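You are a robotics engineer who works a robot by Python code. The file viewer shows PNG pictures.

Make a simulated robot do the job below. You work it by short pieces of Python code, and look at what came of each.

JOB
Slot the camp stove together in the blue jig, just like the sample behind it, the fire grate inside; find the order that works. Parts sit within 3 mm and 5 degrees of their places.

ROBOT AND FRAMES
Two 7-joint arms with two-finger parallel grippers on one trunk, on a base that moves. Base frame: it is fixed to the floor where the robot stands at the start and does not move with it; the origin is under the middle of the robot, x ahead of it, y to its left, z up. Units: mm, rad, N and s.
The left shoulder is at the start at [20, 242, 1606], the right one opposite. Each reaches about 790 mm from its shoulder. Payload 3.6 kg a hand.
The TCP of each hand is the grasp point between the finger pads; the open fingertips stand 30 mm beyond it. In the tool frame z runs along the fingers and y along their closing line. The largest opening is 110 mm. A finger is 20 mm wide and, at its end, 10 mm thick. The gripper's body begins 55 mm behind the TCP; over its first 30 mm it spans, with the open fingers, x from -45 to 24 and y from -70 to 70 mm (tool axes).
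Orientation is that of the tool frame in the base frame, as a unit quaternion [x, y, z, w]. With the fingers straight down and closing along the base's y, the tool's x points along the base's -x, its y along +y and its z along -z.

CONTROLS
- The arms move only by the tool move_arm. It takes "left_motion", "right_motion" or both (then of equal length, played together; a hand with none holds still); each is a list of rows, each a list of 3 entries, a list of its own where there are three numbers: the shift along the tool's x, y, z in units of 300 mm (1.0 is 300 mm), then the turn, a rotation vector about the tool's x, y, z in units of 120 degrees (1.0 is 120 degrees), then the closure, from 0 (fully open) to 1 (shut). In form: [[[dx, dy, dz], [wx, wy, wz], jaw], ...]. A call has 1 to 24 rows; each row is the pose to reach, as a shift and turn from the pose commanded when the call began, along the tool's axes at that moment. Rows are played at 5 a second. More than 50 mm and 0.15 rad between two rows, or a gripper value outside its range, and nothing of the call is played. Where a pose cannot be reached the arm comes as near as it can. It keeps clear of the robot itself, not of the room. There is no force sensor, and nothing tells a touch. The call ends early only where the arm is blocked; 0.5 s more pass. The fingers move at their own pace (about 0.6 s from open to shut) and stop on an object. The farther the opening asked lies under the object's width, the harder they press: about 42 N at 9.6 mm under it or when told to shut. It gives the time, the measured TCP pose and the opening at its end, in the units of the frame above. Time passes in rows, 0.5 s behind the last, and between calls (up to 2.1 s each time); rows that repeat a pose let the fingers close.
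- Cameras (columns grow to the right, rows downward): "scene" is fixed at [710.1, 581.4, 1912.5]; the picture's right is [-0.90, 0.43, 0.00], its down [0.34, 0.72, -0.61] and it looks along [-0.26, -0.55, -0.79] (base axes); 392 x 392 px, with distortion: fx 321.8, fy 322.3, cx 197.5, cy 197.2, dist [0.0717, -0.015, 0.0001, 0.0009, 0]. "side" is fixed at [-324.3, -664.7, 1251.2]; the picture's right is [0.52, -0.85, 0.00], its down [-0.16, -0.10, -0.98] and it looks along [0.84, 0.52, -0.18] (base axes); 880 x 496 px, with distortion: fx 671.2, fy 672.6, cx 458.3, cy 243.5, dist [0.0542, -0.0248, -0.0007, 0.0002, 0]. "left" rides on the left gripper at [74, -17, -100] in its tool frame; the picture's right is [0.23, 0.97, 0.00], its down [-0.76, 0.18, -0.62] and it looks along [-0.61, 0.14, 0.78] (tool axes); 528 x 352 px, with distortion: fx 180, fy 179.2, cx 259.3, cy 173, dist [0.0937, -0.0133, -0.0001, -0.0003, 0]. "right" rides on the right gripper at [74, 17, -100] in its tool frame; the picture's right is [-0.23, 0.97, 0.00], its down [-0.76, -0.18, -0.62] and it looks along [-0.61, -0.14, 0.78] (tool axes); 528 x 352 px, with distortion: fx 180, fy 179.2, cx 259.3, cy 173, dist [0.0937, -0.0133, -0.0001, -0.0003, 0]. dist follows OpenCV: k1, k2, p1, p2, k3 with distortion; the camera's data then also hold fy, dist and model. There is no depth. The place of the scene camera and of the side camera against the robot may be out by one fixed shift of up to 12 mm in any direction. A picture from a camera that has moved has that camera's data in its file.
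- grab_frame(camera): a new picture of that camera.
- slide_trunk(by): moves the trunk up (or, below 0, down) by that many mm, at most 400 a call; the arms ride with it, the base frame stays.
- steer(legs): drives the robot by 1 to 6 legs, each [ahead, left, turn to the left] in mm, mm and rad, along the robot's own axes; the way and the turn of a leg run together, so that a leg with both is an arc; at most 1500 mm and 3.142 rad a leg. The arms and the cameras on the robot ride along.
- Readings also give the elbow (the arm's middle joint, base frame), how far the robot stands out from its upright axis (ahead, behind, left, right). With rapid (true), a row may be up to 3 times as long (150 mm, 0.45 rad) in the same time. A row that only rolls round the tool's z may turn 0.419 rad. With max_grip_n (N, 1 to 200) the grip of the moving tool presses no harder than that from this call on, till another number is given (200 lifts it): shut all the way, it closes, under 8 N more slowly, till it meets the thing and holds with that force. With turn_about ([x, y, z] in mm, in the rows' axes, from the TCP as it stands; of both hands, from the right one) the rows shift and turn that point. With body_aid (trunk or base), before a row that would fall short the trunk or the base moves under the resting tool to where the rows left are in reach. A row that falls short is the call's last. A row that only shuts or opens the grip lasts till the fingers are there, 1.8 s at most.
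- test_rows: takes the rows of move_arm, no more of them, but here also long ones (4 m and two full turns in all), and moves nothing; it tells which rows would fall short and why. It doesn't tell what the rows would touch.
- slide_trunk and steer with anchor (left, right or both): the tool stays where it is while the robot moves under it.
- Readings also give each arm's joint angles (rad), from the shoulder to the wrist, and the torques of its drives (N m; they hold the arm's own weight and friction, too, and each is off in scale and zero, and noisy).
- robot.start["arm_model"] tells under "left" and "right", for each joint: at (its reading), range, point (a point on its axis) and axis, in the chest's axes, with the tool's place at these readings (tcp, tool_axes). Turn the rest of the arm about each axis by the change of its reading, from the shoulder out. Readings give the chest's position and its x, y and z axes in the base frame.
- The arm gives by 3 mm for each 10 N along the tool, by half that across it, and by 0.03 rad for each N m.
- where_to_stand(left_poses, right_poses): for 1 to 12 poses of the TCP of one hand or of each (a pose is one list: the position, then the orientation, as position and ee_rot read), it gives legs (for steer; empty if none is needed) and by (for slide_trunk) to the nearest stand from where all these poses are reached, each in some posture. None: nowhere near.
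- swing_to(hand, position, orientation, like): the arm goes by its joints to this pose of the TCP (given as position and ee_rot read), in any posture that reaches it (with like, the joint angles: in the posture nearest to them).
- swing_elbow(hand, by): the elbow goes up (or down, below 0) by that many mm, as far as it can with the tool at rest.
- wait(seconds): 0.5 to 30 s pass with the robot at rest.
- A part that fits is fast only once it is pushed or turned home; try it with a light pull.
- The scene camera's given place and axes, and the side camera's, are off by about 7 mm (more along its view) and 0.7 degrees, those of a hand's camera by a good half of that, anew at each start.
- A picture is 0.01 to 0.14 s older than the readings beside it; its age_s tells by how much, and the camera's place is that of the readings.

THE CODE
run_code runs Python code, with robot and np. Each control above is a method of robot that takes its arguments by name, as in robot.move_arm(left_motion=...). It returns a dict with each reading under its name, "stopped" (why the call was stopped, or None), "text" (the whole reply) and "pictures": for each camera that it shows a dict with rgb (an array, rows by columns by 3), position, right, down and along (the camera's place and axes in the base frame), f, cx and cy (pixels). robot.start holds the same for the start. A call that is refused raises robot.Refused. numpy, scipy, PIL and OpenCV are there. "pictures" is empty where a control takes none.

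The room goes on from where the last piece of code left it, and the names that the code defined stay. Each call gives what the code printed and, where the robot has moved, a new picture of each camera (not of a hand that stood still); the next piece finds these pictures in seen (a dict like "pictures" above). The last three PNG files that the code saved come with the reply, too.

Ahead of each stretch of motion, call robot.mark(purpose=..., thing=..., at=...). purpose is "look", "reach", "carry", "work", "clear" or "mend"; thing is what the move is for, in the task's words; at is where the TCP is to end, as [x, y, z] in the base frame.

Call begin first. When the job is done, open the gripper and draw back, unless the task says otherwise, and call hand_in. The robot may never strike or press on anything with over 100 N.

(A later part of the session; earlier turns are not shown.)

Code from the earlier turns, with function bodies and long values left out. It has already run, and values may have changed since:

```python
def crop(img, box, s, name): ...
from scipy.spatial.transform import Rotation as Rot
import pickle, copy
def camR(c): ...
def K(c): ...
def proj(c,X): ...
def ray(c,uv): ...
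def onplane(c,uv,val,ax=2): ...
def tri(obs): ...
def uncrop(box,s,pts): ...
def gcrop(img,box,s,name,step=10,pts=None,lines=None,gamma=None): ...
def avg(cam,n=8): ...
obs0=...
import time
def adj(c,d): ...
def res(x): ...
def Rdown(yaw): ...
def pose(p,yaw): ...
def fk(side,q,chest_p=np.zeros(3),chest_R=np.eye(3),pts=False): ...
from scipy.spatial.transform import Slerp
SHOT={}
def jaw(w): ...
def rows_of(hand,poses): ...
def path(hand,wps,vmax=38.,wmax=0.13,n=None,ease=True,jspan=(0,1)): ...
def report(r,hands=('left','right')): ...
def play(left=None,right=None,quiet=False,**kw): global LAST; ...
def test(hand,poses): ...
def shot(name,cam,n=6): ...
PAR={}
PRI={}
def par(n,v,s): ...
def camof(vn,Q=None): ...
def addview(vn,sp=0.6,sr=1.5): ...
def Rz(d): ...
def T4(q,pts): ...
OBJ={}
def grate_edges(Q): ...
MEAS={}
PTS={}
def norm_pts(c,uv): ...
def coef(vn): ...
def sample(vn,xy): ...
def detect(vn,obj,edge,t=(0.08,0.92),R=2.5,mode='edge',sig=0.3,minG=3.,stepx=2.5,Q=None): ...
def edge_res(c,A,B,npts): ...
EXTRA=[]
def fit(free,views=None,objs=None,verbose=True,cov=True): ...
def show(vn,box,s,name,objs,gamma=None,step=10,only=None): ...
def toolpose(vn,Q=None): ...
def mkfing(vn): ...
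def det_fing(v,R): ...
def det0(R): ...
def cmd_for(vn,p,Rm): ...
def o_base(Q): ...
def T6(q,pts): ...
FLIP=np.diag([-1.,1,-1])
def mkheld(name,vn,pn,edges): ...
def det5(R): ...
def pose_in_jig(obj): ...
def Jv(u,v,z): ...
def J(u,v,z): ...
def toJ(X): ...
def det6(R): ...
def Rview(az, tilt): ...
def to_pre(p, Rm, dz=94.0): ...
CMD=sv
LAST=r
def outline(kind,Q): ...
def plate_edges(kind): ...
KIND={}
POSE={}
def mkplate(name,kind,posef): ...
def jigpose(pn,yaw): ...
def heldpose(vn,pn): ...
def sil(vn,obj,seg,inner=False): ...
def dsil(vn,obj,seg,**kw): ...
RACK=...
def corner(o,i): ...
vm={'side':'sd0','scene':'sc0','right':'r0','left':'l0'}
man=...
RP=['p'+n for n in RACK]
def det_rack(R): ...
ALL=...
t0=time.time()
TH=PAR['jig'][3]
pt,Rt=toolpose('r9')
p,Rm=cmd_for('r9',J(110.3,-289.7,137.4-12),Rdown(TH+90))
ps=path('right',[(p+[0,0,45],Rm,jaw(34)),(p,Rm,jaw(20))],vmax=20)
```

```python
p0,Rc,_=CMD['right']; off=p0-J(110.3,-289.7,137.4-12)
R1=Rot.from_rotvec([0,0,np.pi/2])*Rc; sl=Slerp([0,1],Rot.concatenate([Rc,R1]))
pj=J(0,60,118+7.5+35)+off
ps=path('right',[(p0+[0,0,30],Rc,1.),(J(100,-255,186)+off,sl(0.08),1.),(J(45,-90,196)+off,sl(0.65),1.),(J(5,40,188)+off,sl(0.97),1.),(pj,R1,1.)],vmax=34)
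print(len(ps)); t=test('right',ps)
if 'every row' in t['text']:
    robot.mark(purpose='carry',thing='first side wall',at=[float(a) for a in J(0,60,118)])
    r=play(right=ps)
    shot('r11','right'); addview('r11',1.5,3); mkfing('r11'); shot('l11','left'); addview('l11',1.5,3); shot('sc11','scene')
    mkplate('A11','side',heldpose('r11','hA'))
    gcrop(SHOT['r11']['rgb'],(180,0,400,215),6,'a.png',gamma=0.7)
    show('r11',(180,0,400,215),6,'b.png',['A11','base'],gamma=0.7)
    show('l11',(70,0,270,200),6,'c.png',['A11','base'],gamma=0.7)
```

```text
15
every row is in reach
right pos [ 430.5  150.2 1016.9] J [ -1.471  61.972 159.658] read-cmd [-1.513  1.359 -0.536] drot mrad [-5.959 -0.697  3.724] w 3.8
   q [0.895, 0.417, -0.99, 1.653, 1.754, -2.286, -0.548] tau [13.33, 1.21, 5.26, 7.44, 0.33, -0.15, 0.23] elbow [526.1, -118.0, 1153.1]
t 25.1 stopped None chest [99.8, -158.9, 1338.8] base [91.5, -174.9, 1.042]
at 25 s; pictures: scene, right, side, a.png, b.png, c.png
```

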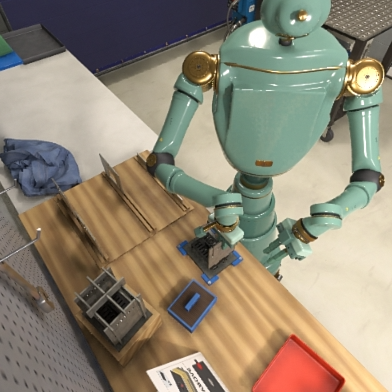

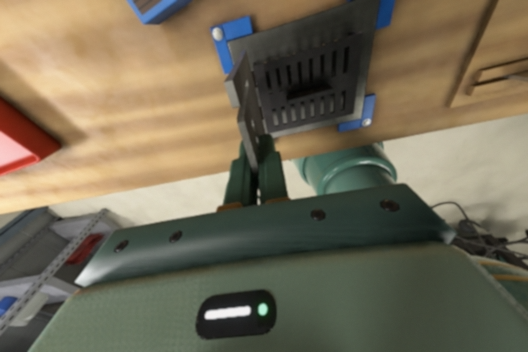

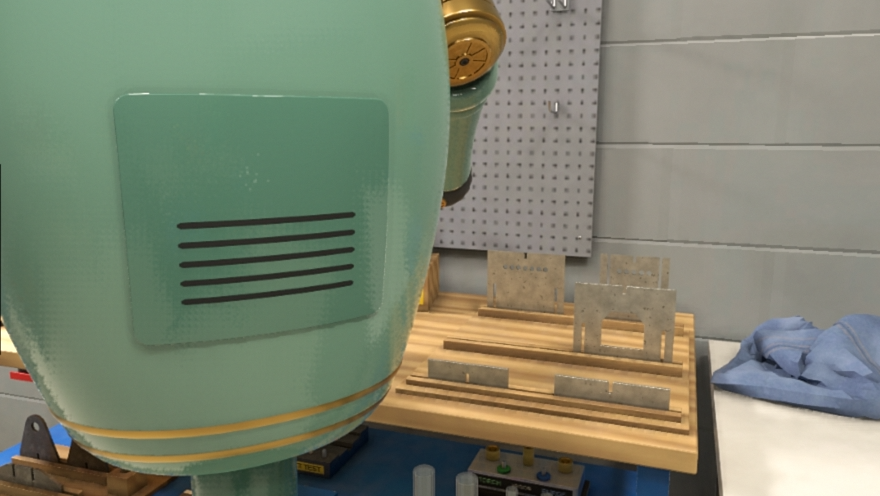

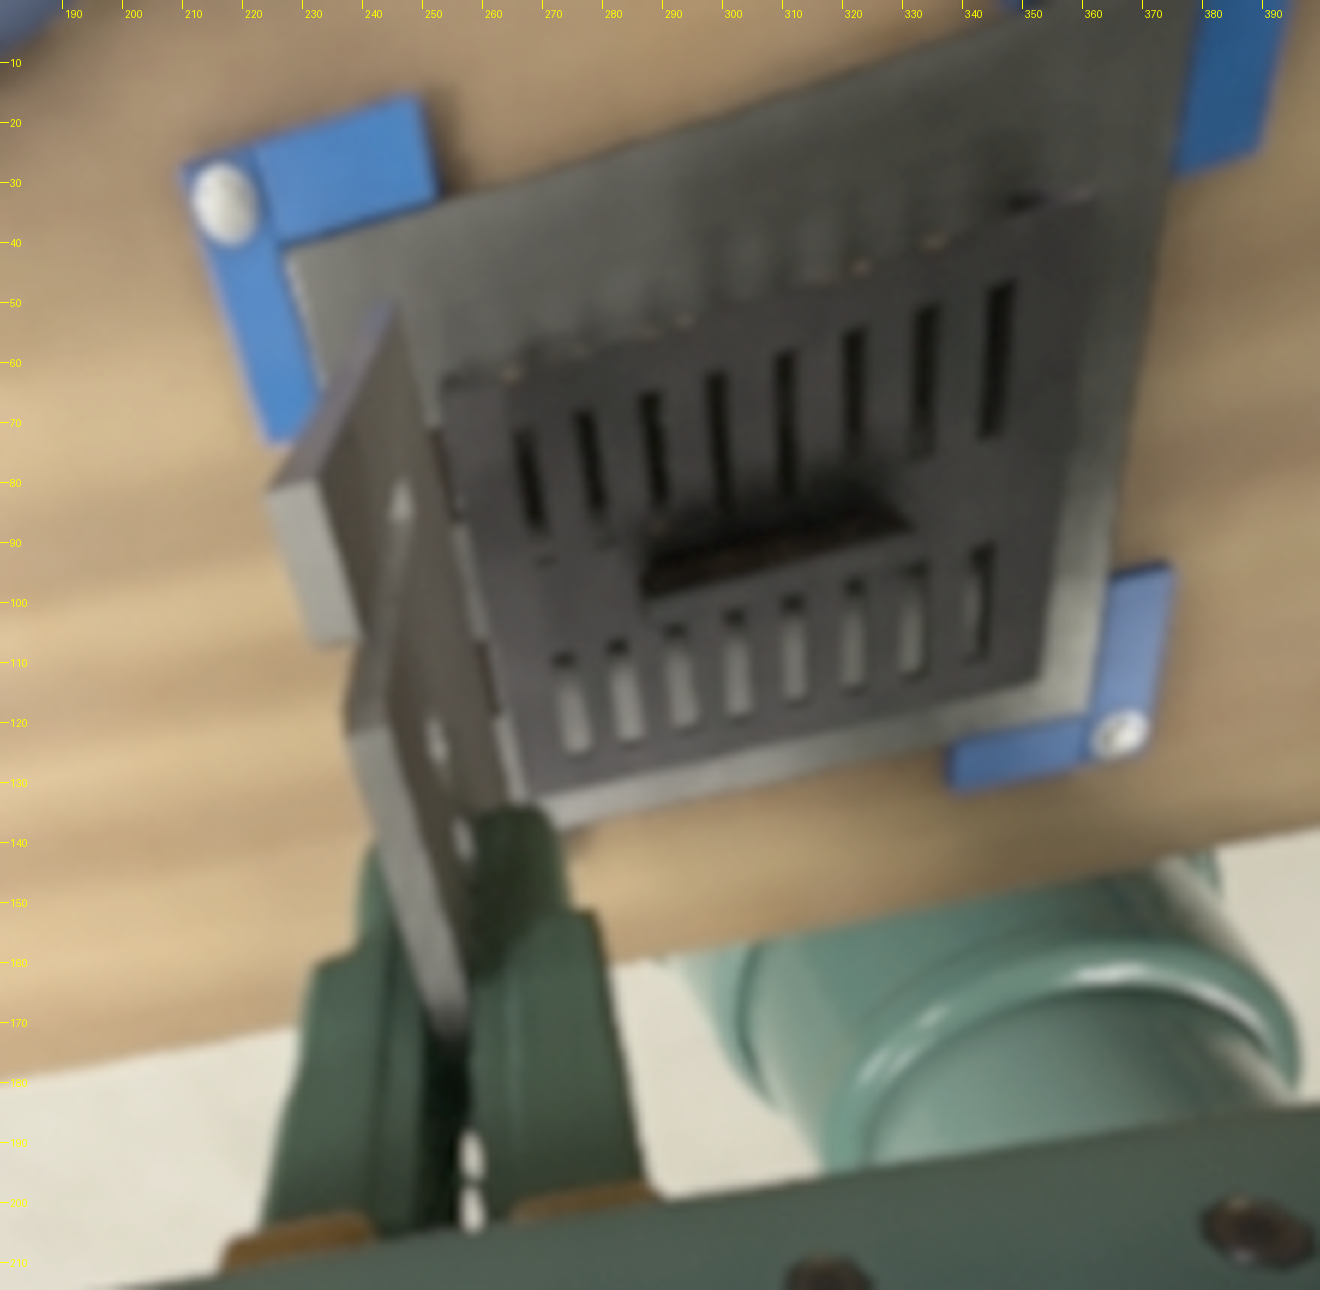

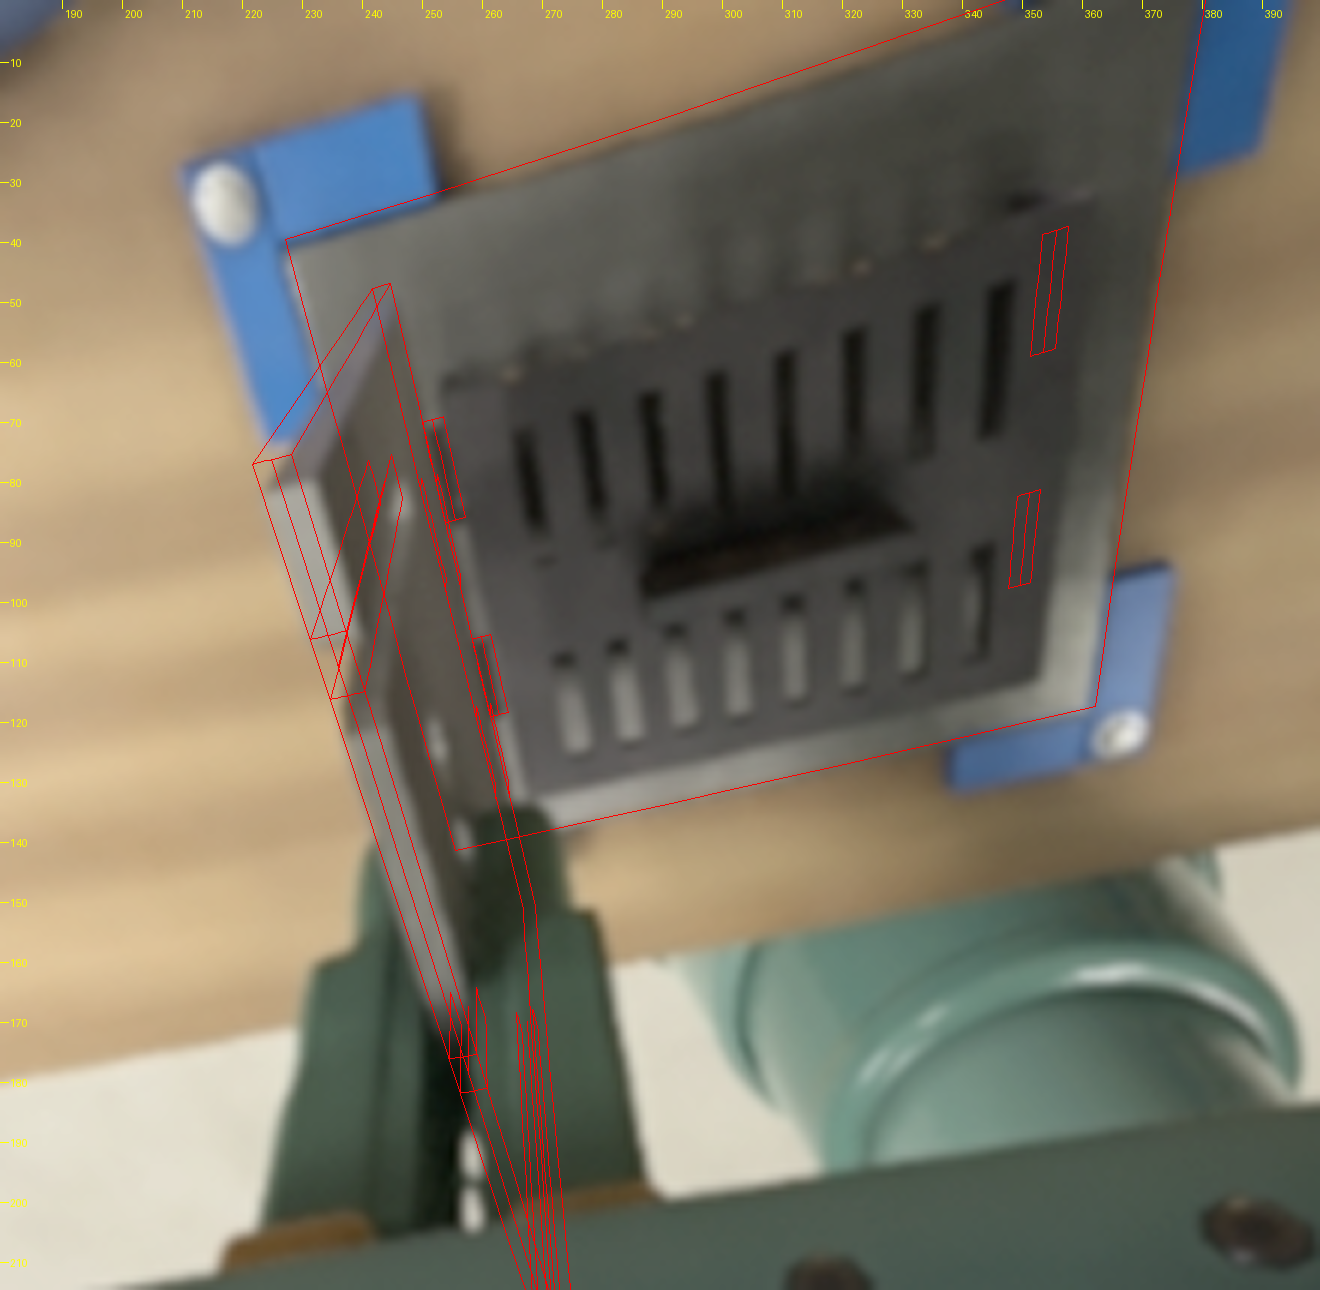

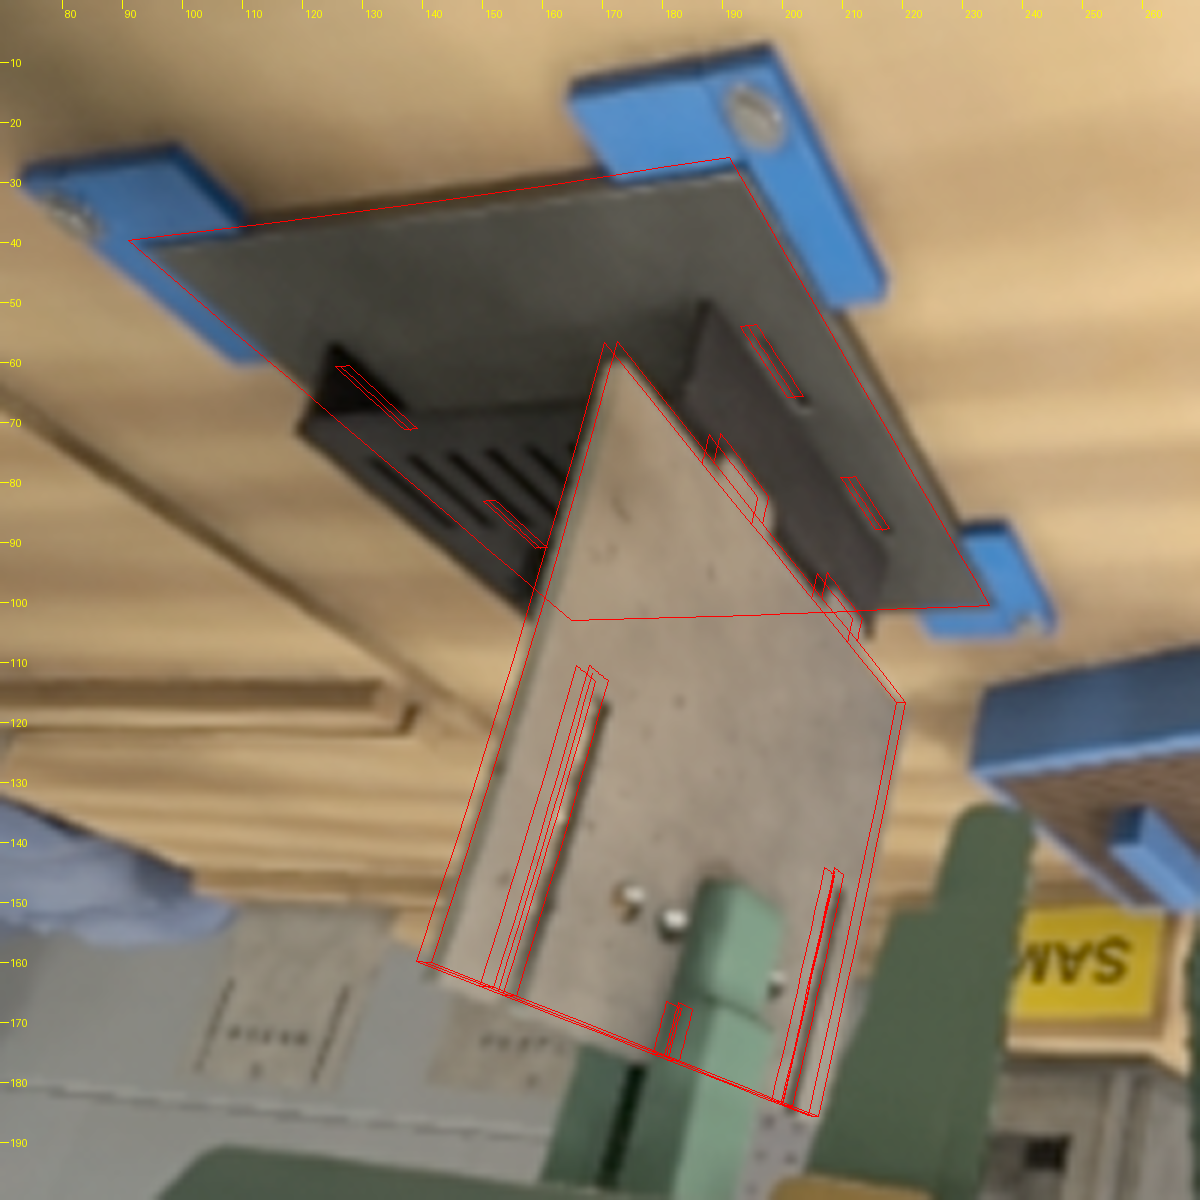

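```python
par('brk',[80,94.5,35,50,-2,-8],[2,2,3,3,2,1.5])
CORN={'NR':(-1,-1),'NL':(-1,1),'FR':(1,-1),'FL':(1,1)}
def o_brk(Q):
    U,V,u1,v1,zt,zb=Q['brk']; E={}
    for n,(i,j) in CORN.items():
        for z,s_ in ((zt,'t'),(zb,'b')):
            E[n+'u'+s_]=[(i*U,j*v1,z),(i*U,j*V,z)]; E[n+'v'+s_]=[(i*u1,j*V,z),(i*U,j*V,z)]
            E[n+'eu'+s_]=[(i*u1,j*81,z),(i*u1,j*V,z)]; E[n+'ev'+s_]=[(i*67,j*v1,z),(i*U,j*v1,z)]
    ks=list(E); X=T4(Q['jig'],np.array([E[k] for k in ks]).reshape(-1,3)).reshape(-1,2,3); return dict(zip(ks,X))
OBJ['brk']=o_brk
def blue(vn,p):
    c=sample(vn,np.array(p)); return c[...,2]-c[...,0]
def det_brk(vn,R=2.,skip=(),sig=0.3):
    for k in [k for k in MEAS if k[0]==vn and k[1]=='brk']: MEAS.pop(k)
    c=camof(vn); C=toJ(c['position']); O=OBJ['brk'](PAR); U,V,u1,v1,zt,zb=PAR['brk']
    for n,(i,j) in CORN.items():
        for e,vis in (('u',i*C[0]>U),('v',j*C[1]>V),('eu',i*C[0]<u1),('ev',j*C[1]<v1)):
            if n in skip or n+e in skip: continue
            if vis:
                a,b=O[n+e+'t'],O[n+e+'b']; pa=proj(c,a); pb=proj(c,b.mean(0))[0]; t=pa[1]-pa[0]; w=abs(t[0]*(pb-pa[0])[1]-t[1]*(pb-pa[0])[0])/np.linalg.norm(t)
                if 0.7<w<2.5: continue
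            k=n+e+('b' if vis else 't')
            if detect(vn,'brk',k,t=(0.15,0.85) if e in 'uv' else (0.3,0.7),R=R,sig=sig*(1.7 if vis else 1),minG=8):
                pts,npts,sg=MEAS[(vn,'brk',k)]; t=np.diff(proj(c,O[k]),axis=0)[0]; t/=np.linalg.norm(t); nr=np.array([-t[1],t[0]])
                b1=blue(vn,pts+1.8*nr); b2=blue(vn,pts-1.8*nr); ok=(np.maximum(b1,b2)>15)&(np.minimum(b1,b2)<-15)
                if ok.sum()>=2: MEAS[(vn,'brk',k)]=(pts[ok],npts[ok],sg)
                else: MEAS.pop((vn,'brk',k))
show('l0',(160,45,300,155),9,'a.png',['brk'])
show('l5',(150,0,400,210),5.5,'b.png',['brk'])
show('l9',(60,0,260,120),7,'c.png',['brk'])
```

```text
at 25 s; pictures: a.png, b.png, c.png
```

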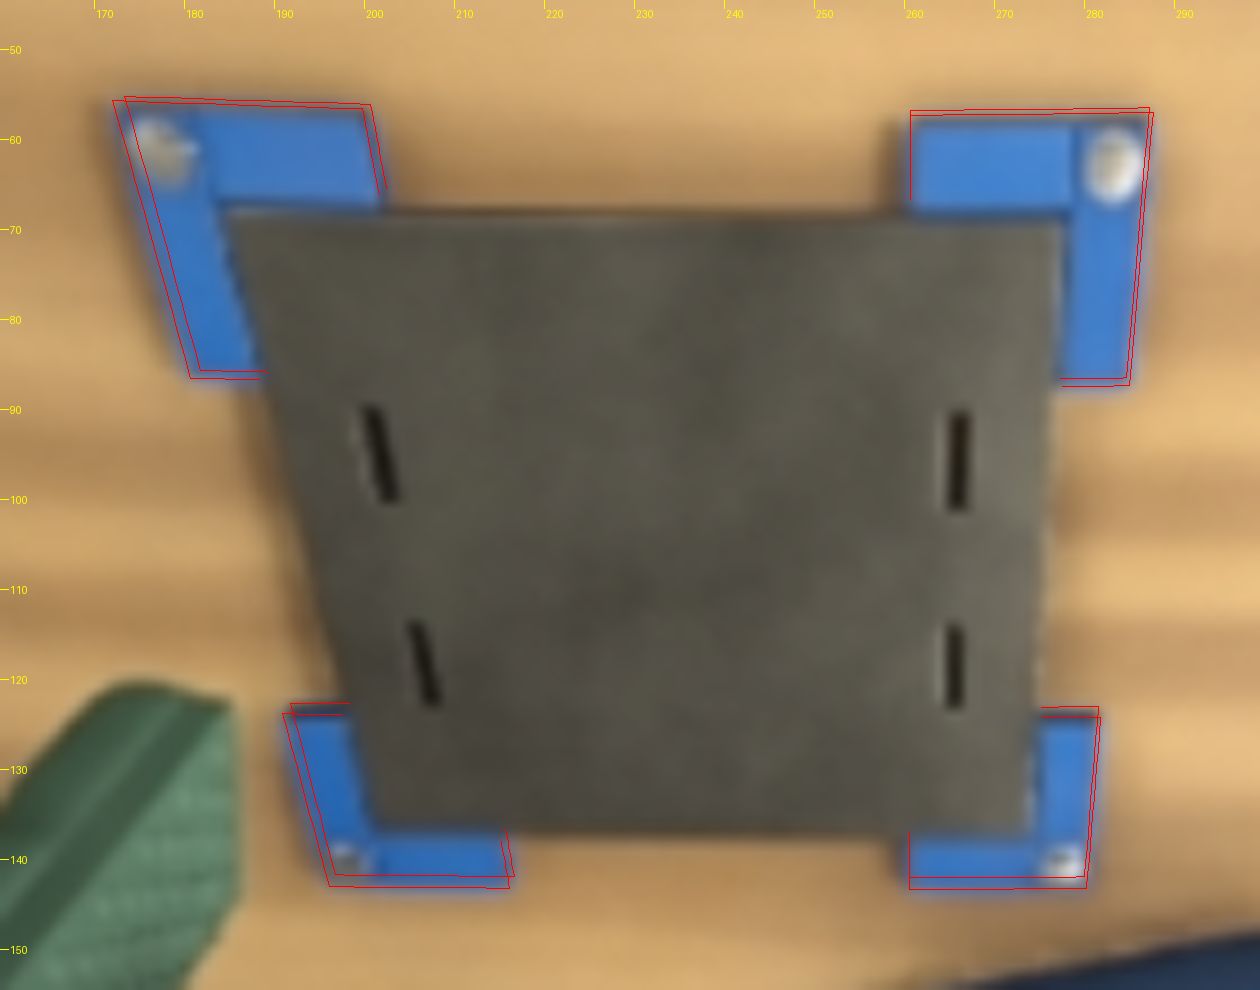

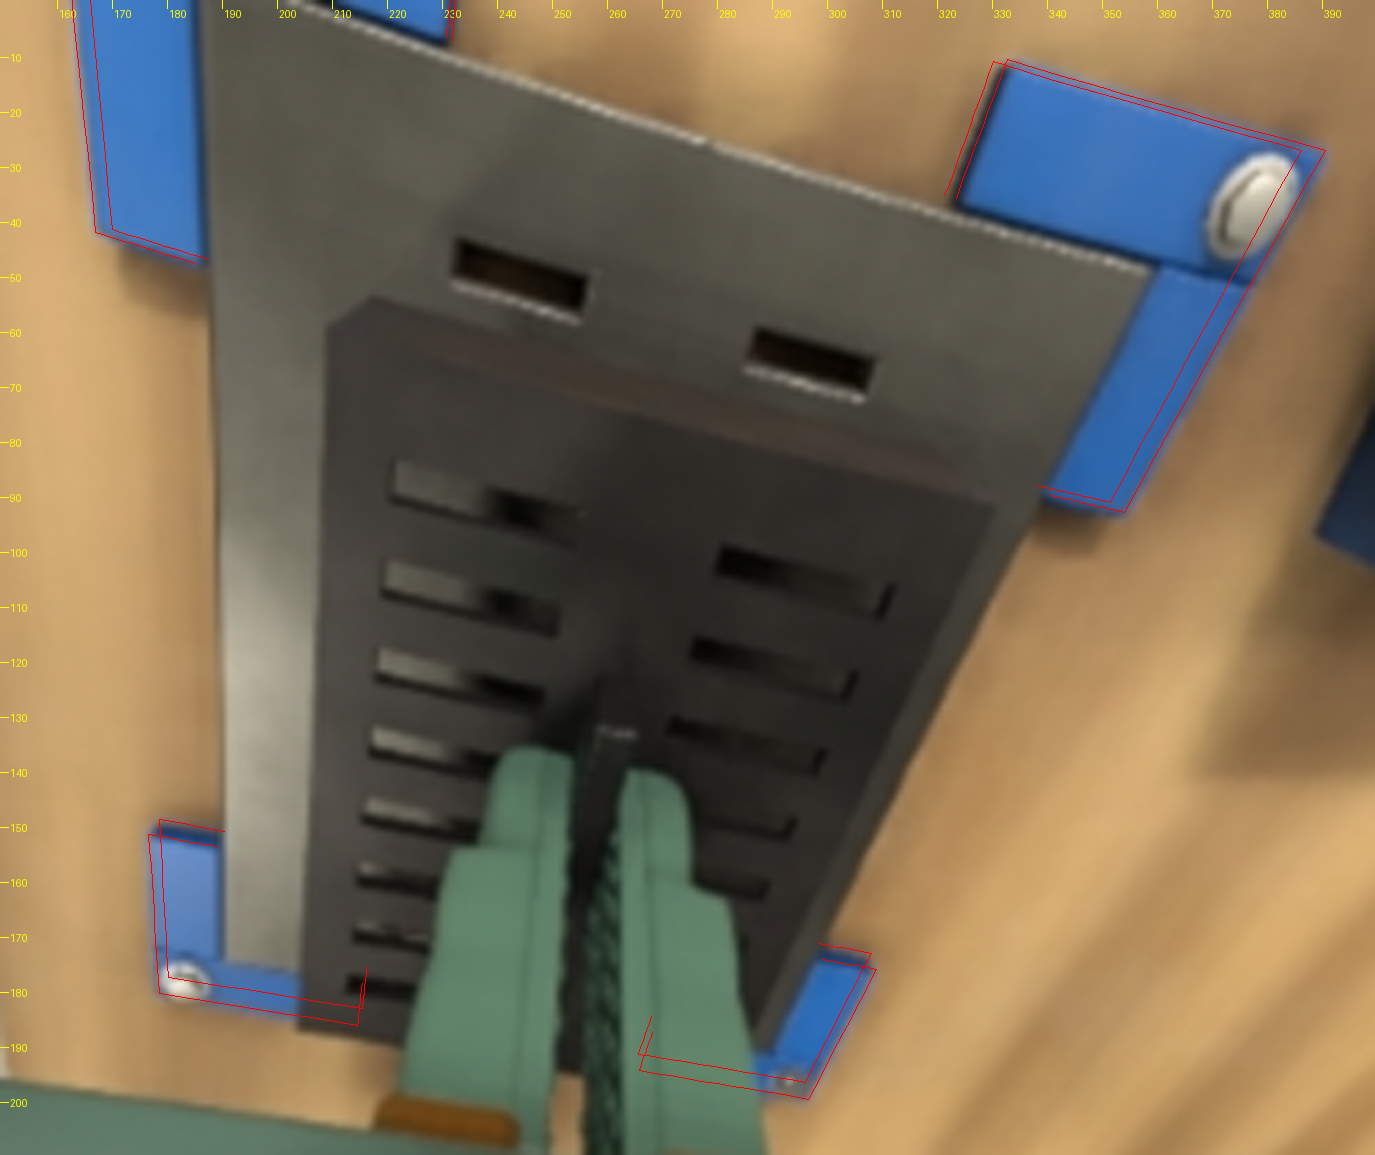

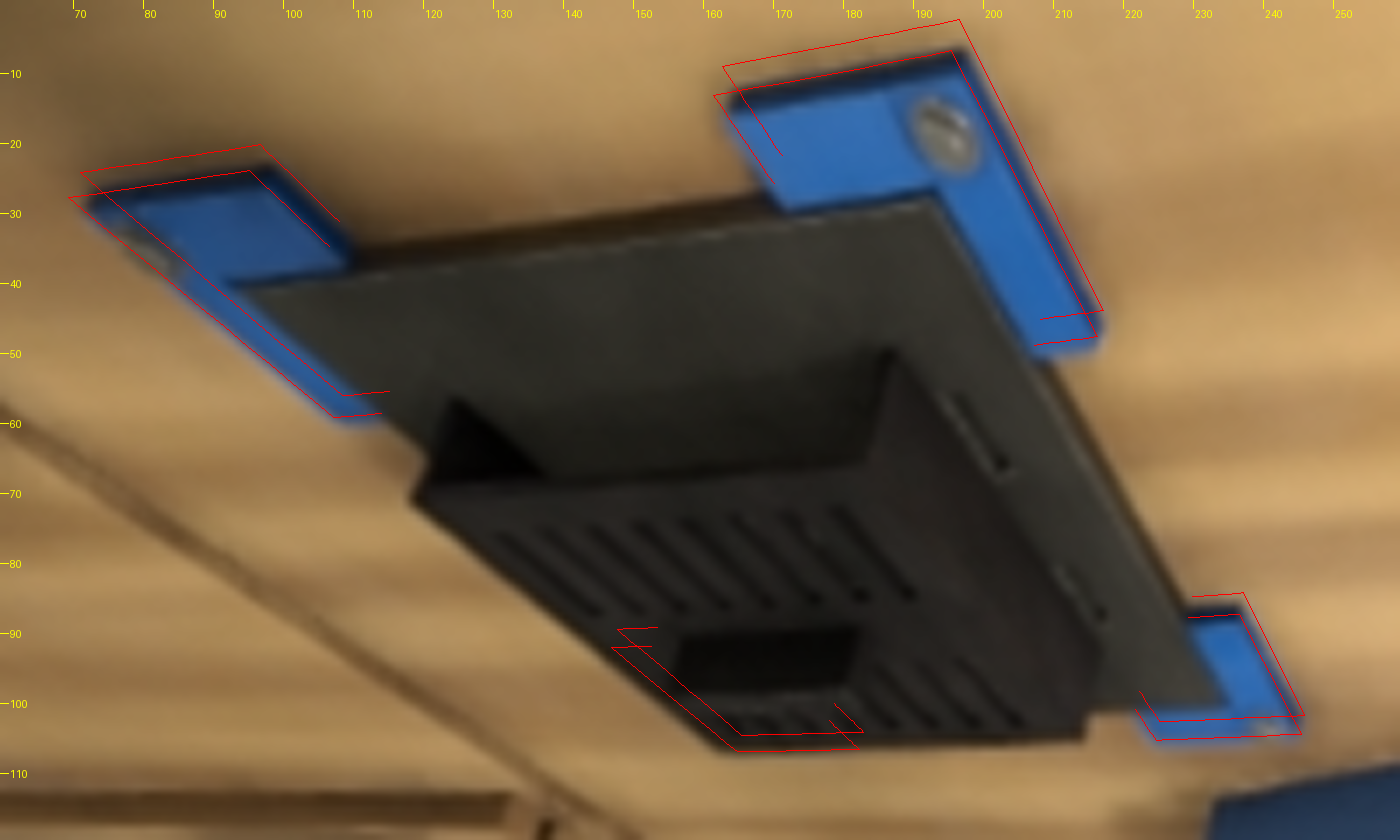

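```python
for e in ('N','L','R','F','sNL','sFL'): MEAS.pop(('l9','base',e),None)
for k in [('l0','base','N'),('l5','base','N'),('l6','base','N'),('sc0','base','N'),('l5','base','L'),('l6','base','L'),('r8','base','R'),('r9','base','R')]: MEAS.pop(k,None)
for k in [k for k in MEAS if k[0]=='l7' and k[1].startswith('fing')]: MEAS.pop(k)
MEAS.pop(('sd0','F','endN-'),None); MEAS.pop(('sd0','L','endN-'),None)
par('gj',[-0.2,-0.2,27.6,0,0,0],[1,1,1,0.5,0.5,10])
def o_gj(Q):
    p,Rm=jigpose('gj',-90)(Q); E=grate_edges(Q); ks=list(E); X=(np.array([E[k] for k in ks],float).reshape(-1,3)@Rm.T+p).reshape(-1,2,3); return dict(zip(ks,X))
OBJ['gj']=o_gj
for v in ('l9','l11','r11'):
    det_brk(v,4.); fit(['v_'+v],views=[v],objs=['brk'],verbose=False); det_brk(v,2.); fit(['v_'+v],views=[v],objs=['brk'],verbose=False)
BV=['l0','l2','l3','l5','l6','l8','l9','l11','r8','r9','r11','sd0','sc0']
det_brk('l8',4.); fit(['v_l8'],views=['l8'],objs=['brk'],verbose=False)
for v in BV: det_brk(v,1.6,sig=0.3 if v!='sc0' else 0.5)
PAR['hA'][:3]=[-1.8,0.3,-11.5]
def det_heldside(v,o,R):
    detect(v,o,'top+',t=[(0.015,0.085),(0.17,0.36)],R=R); detect(v,o,'top-',t=[(0.015,0.085),(0.17,0.22)],R=R)
    detect(v,o,'xtN',t=(0.3,0.7),R=R); detect(v,o,'endN+',t=(0.03,0.7),R=R); detect(v,o,'endN-',t=(0.03,0.7),R=R)
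    detect(v,o,'bot+',t=[(0.02,0.22),(0.42,0.58)],R=R)
def det_leftview_side(v,o,R):
    dsil(v,o,'endF',t=(0.05,0.9),R=R); dsil(v,o,'endN',t=(0.3,0.95),R=R); dsil(v,o,'top',t=[(0.15,0.3),(0.62,0.85)],R=R)
    detect(v,o,'bot-',t=[(0.42,0.58),(0.8,0.98)],R=R); detect(v,o,'endF-',t=(0.6,0.95),R=R)
show('r11',(180,0,400,215),6,'b.png',['A11','base','brk','gj'],gamma=0.7)
show('l11',(70,0,270,200),6,'c.png',['A11','base','brk','gj'],gamma=0.7)
```

```text
at 25 s; pictures: b.png, c.png
```

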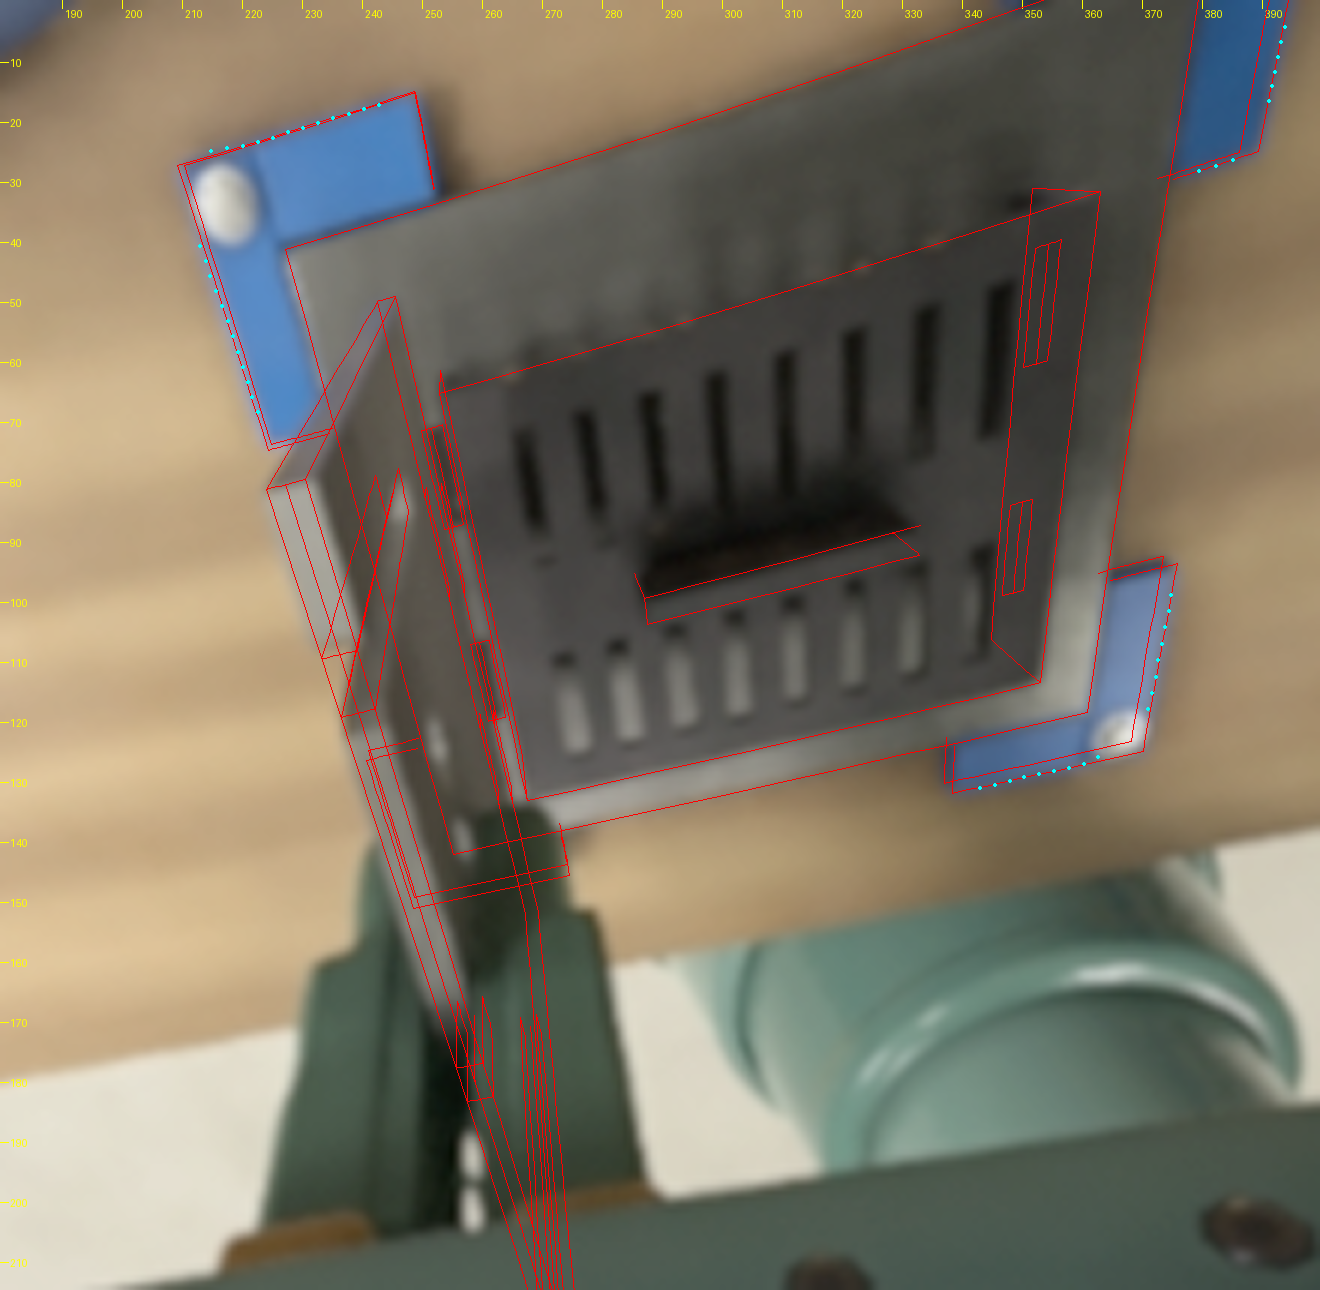

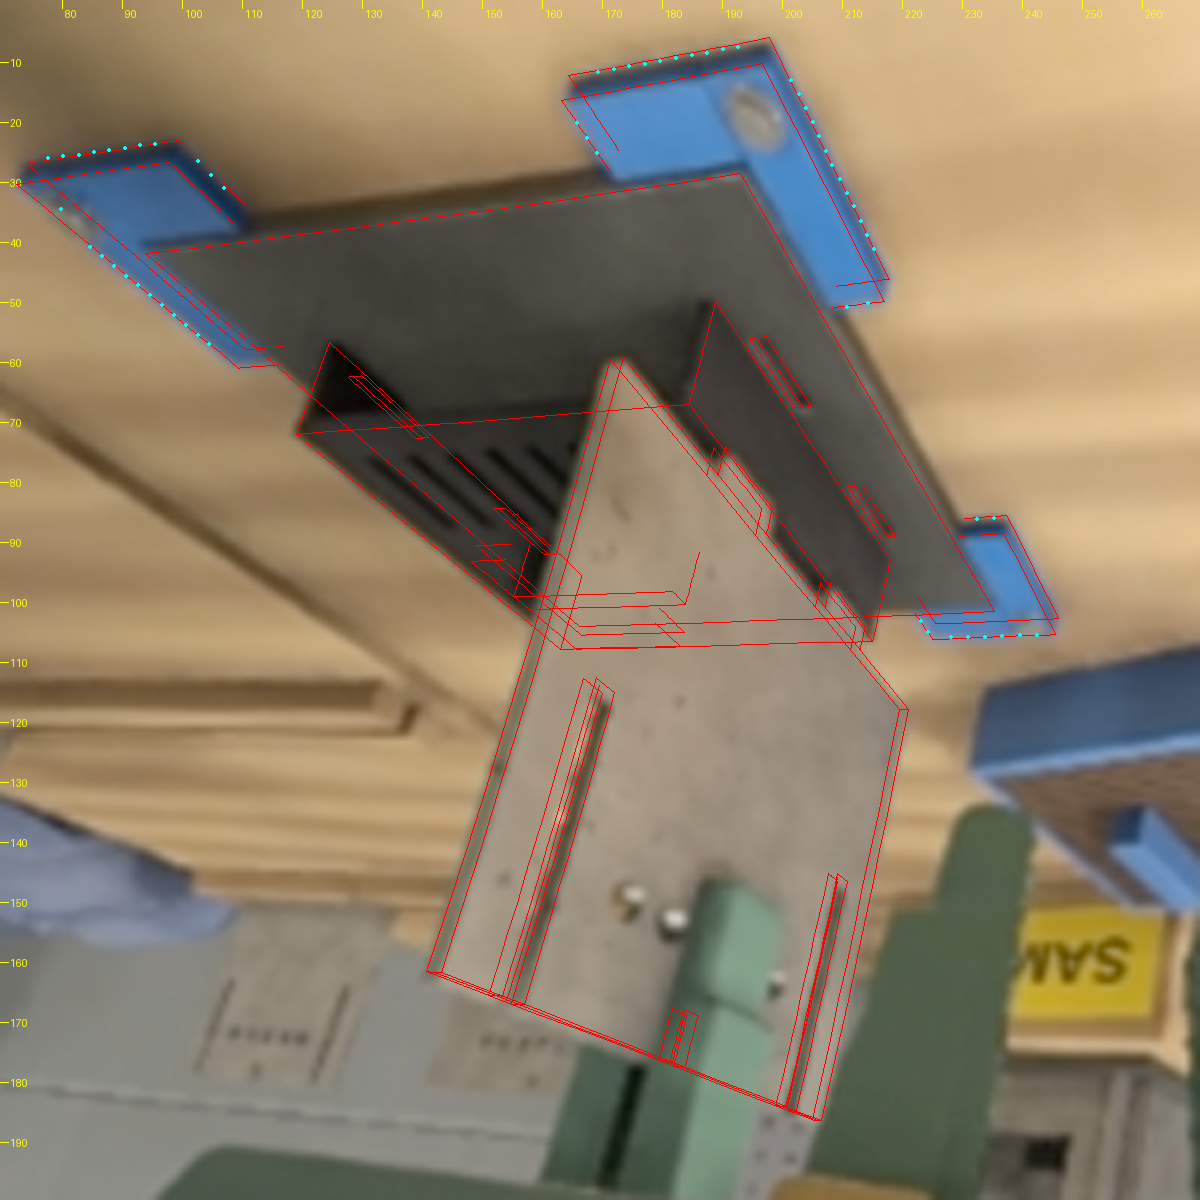

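```python
def det_gj_r(v,R):
    detect(v,'gj','R',t=(0.15,0.9),R=R); detect(v,'gj','F',t=(0.05,0.6),R=R); detect(v,'gj','N',t=[(0.05,0.1),(0.4,0.6),(0.88,0.95)],R=R,sig=0.5)
    detect(v,'base','F',t=(0.25,0.75),R=R,sig=0.5); detect(v,'base','N',t=(0.25,0.7),R=R,sig=0.5); detect(v,'base','R',t=(0.3,0.7),R=R)
def det_gj_l(v,R):
    detect(v,'gj','F',t=(0.05,0.7),R=R); detect(v,'base','R',t=(0.25,0.3),R=R)
def rel(o):
    p,Rm=POSE[o](PAR); Rj=Rz(PAR['jig'][3]); return toJ(p),Rj.T@Rm
def tell(o,yaw):
    p,Rm=rel(o); k=KIND[o]; L,H=PAR['d_'+k][:2]; rv=1000*Rot.from_matrix(Rm@Rz(yaw).T).as_rotvec()
    print(o,'top',np.round(p,2),'bottom',np.round(p+Rm@[0,0,-H],2),'rot mrad (u,v,z)',np.round(rv,1)); return p,Rm
par('thick',[1.6],[0.3]); PRI['d_side']=(np.array([60,130,45,2.3,66.8,12,22,9,7.5]),np.array([0.1,0.5,0.2,0.3,0.5,0.5,0.1,0.5,1]))
PRI['d_front']=(np.array([75,130,60,2.3,66.8,12]),np.array([0.1,0.5,0.1,0.3,1,0.5]))
PRI['based']=(np.array([65,79.4,22,60,10]),np.array([0.5,0.5,0.1,0.1,1]))
def det11(R):
    det_heldside('r11','A11',R); det_leftview_side('l11','A11',R); det_gj_r('r11',R); det_gj_l('l11',R); det_gj_l('l9',R); detect('l9','gj','L',t=(0.1,0.9),R=R)
    for e in ('tFe-',): detect('l11','A11',e,t=(0.3,0.7),R=R)
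det11(2); fit(['v_r11','v_l11','hA','gj','thick'],views=['r11','l11','l9'],verbose=False); det11(1.3)
ALL=ALL+['v_l8','v_l11','v_r11','hA','gj','thick','brk']
t0=time.time(); fit(ALL,verbose=False); print(time.time()-t0)
for k in ['m_left','m_right','jig','based','brk','d_side','thick','gj','hA','v_r11','v_l11','pB','pK','pF','pS','pL']: print(k,np.round(PAR[k],2))
fit(['v_r11','v_l11','hA'],views=['r11','l11'])
tell('A11',180)
show('r11',(200,20,300,150),9,'b.png',['A11','base','brk','gj'],gamma=0.7,only=True)
show('l11',(130,40,240,195),8,'c.png',['A11','base','brk','gj'],gamma=0.7,only=True)
gcrop(SHOT['l11']['rgb'],(160,45,230,125),14,'a.png',gamma=0.6)
```

```text
43.062819719314575
m_left [ 4.13 -1.62 -3.32 -6.22 -6.98 -2.6 ]
m_right [ 0.79  1.45 -1.13  3.24  4.64  7.95]
jig [446.53  90.38 857.8   13.14]
based [64.88 79.67 22.01 59.9  10.  ]
brk [79.7  94.71 35.08 50.03 -1.58 -7.19]
d_side [ 59.96 130.14  45.02   2.45  66.79  12.23  22.     9.     7.47]
thick [2.01]
gj [-0.51 -0.32 27.87 -0.   -0.    5.32]
hA [ -1.35   0.37 -13.46   2.95  -1.07   4.23]
v_r11 [-0.1  -0.39 -1.9  -0.18  1.24 -0.18]
v_l11 [-0.45 -0.9  -1.09 -0.83 -1.08 -1.2 ]
pB [ 308.27 -490.36  137.51    0.59    1.71   -0.11]
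pK [ 310.24 -290.13  129.17    1.36   -2.04    3.13]
pF [ 110.06 -489.71  129.16   -6.09   -0.1     3.55]
pS [ -49.69 -289.76   37.77   -1.12    0.73   -1.05]
pL [ -49.65 -489.7    37.79    0.38    2.15   -0.66]
v_r11 [-0.1  -0.39 -1.9  -0.18  1.24 -0.18] +- [0.5  0.49 0.36 1.96 1.59 1.26]
v_l11 [-0.45 -0.9  -1.09 -0.83 -1.08 -1.2 ] +- [0.54 0.71 0.45 1.87 1.63 1.29]
hA [ -1.35   0.37 -13.46   2.95  -1.07   4.23] +- [0.09 0.13 0.42 1.39 2.22 2.22]
l11 brk.NRub:0.07/0.07(8) brk.NRvt:0.01/0.39(12) brk.NRevb:-0.16/0.06(3) brk.NLub:-0.03/0.06(10) brk.NLvb:0.06/0.06(13) brk.NLeut:0.08/0.13(2) brk.NLevt:-0.16/0.05(3) brk.FLut:-0.01/0.06(6) brk.FLeub:0.04/0.04(2) brk.FLevt:-0.12/0.00(2) A11.endF+:0.03/0.19(37) A11.endN-:-0.06/0.09(18) A11.top+:-0.11/0.30(9) A11.bot-:0.04/0.05(13) A11.endF-:0.00/0.09(14) gj.F:-0.06/0.06(16) base.R:-0.12/0.03(2) A11.tFe-:-0.01/0.06(3) 
r11 brk.NRut:0.15/0.25(9) brk.NRvt:0.16/0.09(8) brk.FRvt:-0.10/0.06(6) brk.FReut:0.08/0.02(3) brk.FLut:-0.16/0.22(12) brk.FLvt:0.20/0.26(12) A11.top+:-0.09/0.09(24) A11.top-:0.09/0.09(14) A11.xtN:-0.02/0.08(2) A11.endN+:0.07/0.08(11) A11.endN-:0.13/0.24(9) A11.bot+:0.02/0.52(19) gj.R:-0.00/0.07(27) gj.F:0.16/0.39(17) gj.N:-0.29/0.40(11) base.F:0.30/0.15(33) base.N:0.67/0.13(20) base.R:0.21/0.40(21) 
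A11 top [ -3.53  60.67 171.75] bottom [-3.76 60.17 41.61] rot mrad (u,v,z) [-3.9  1.8  1.4]
at 25 s; pictures: b.png, c.png, a.png
```

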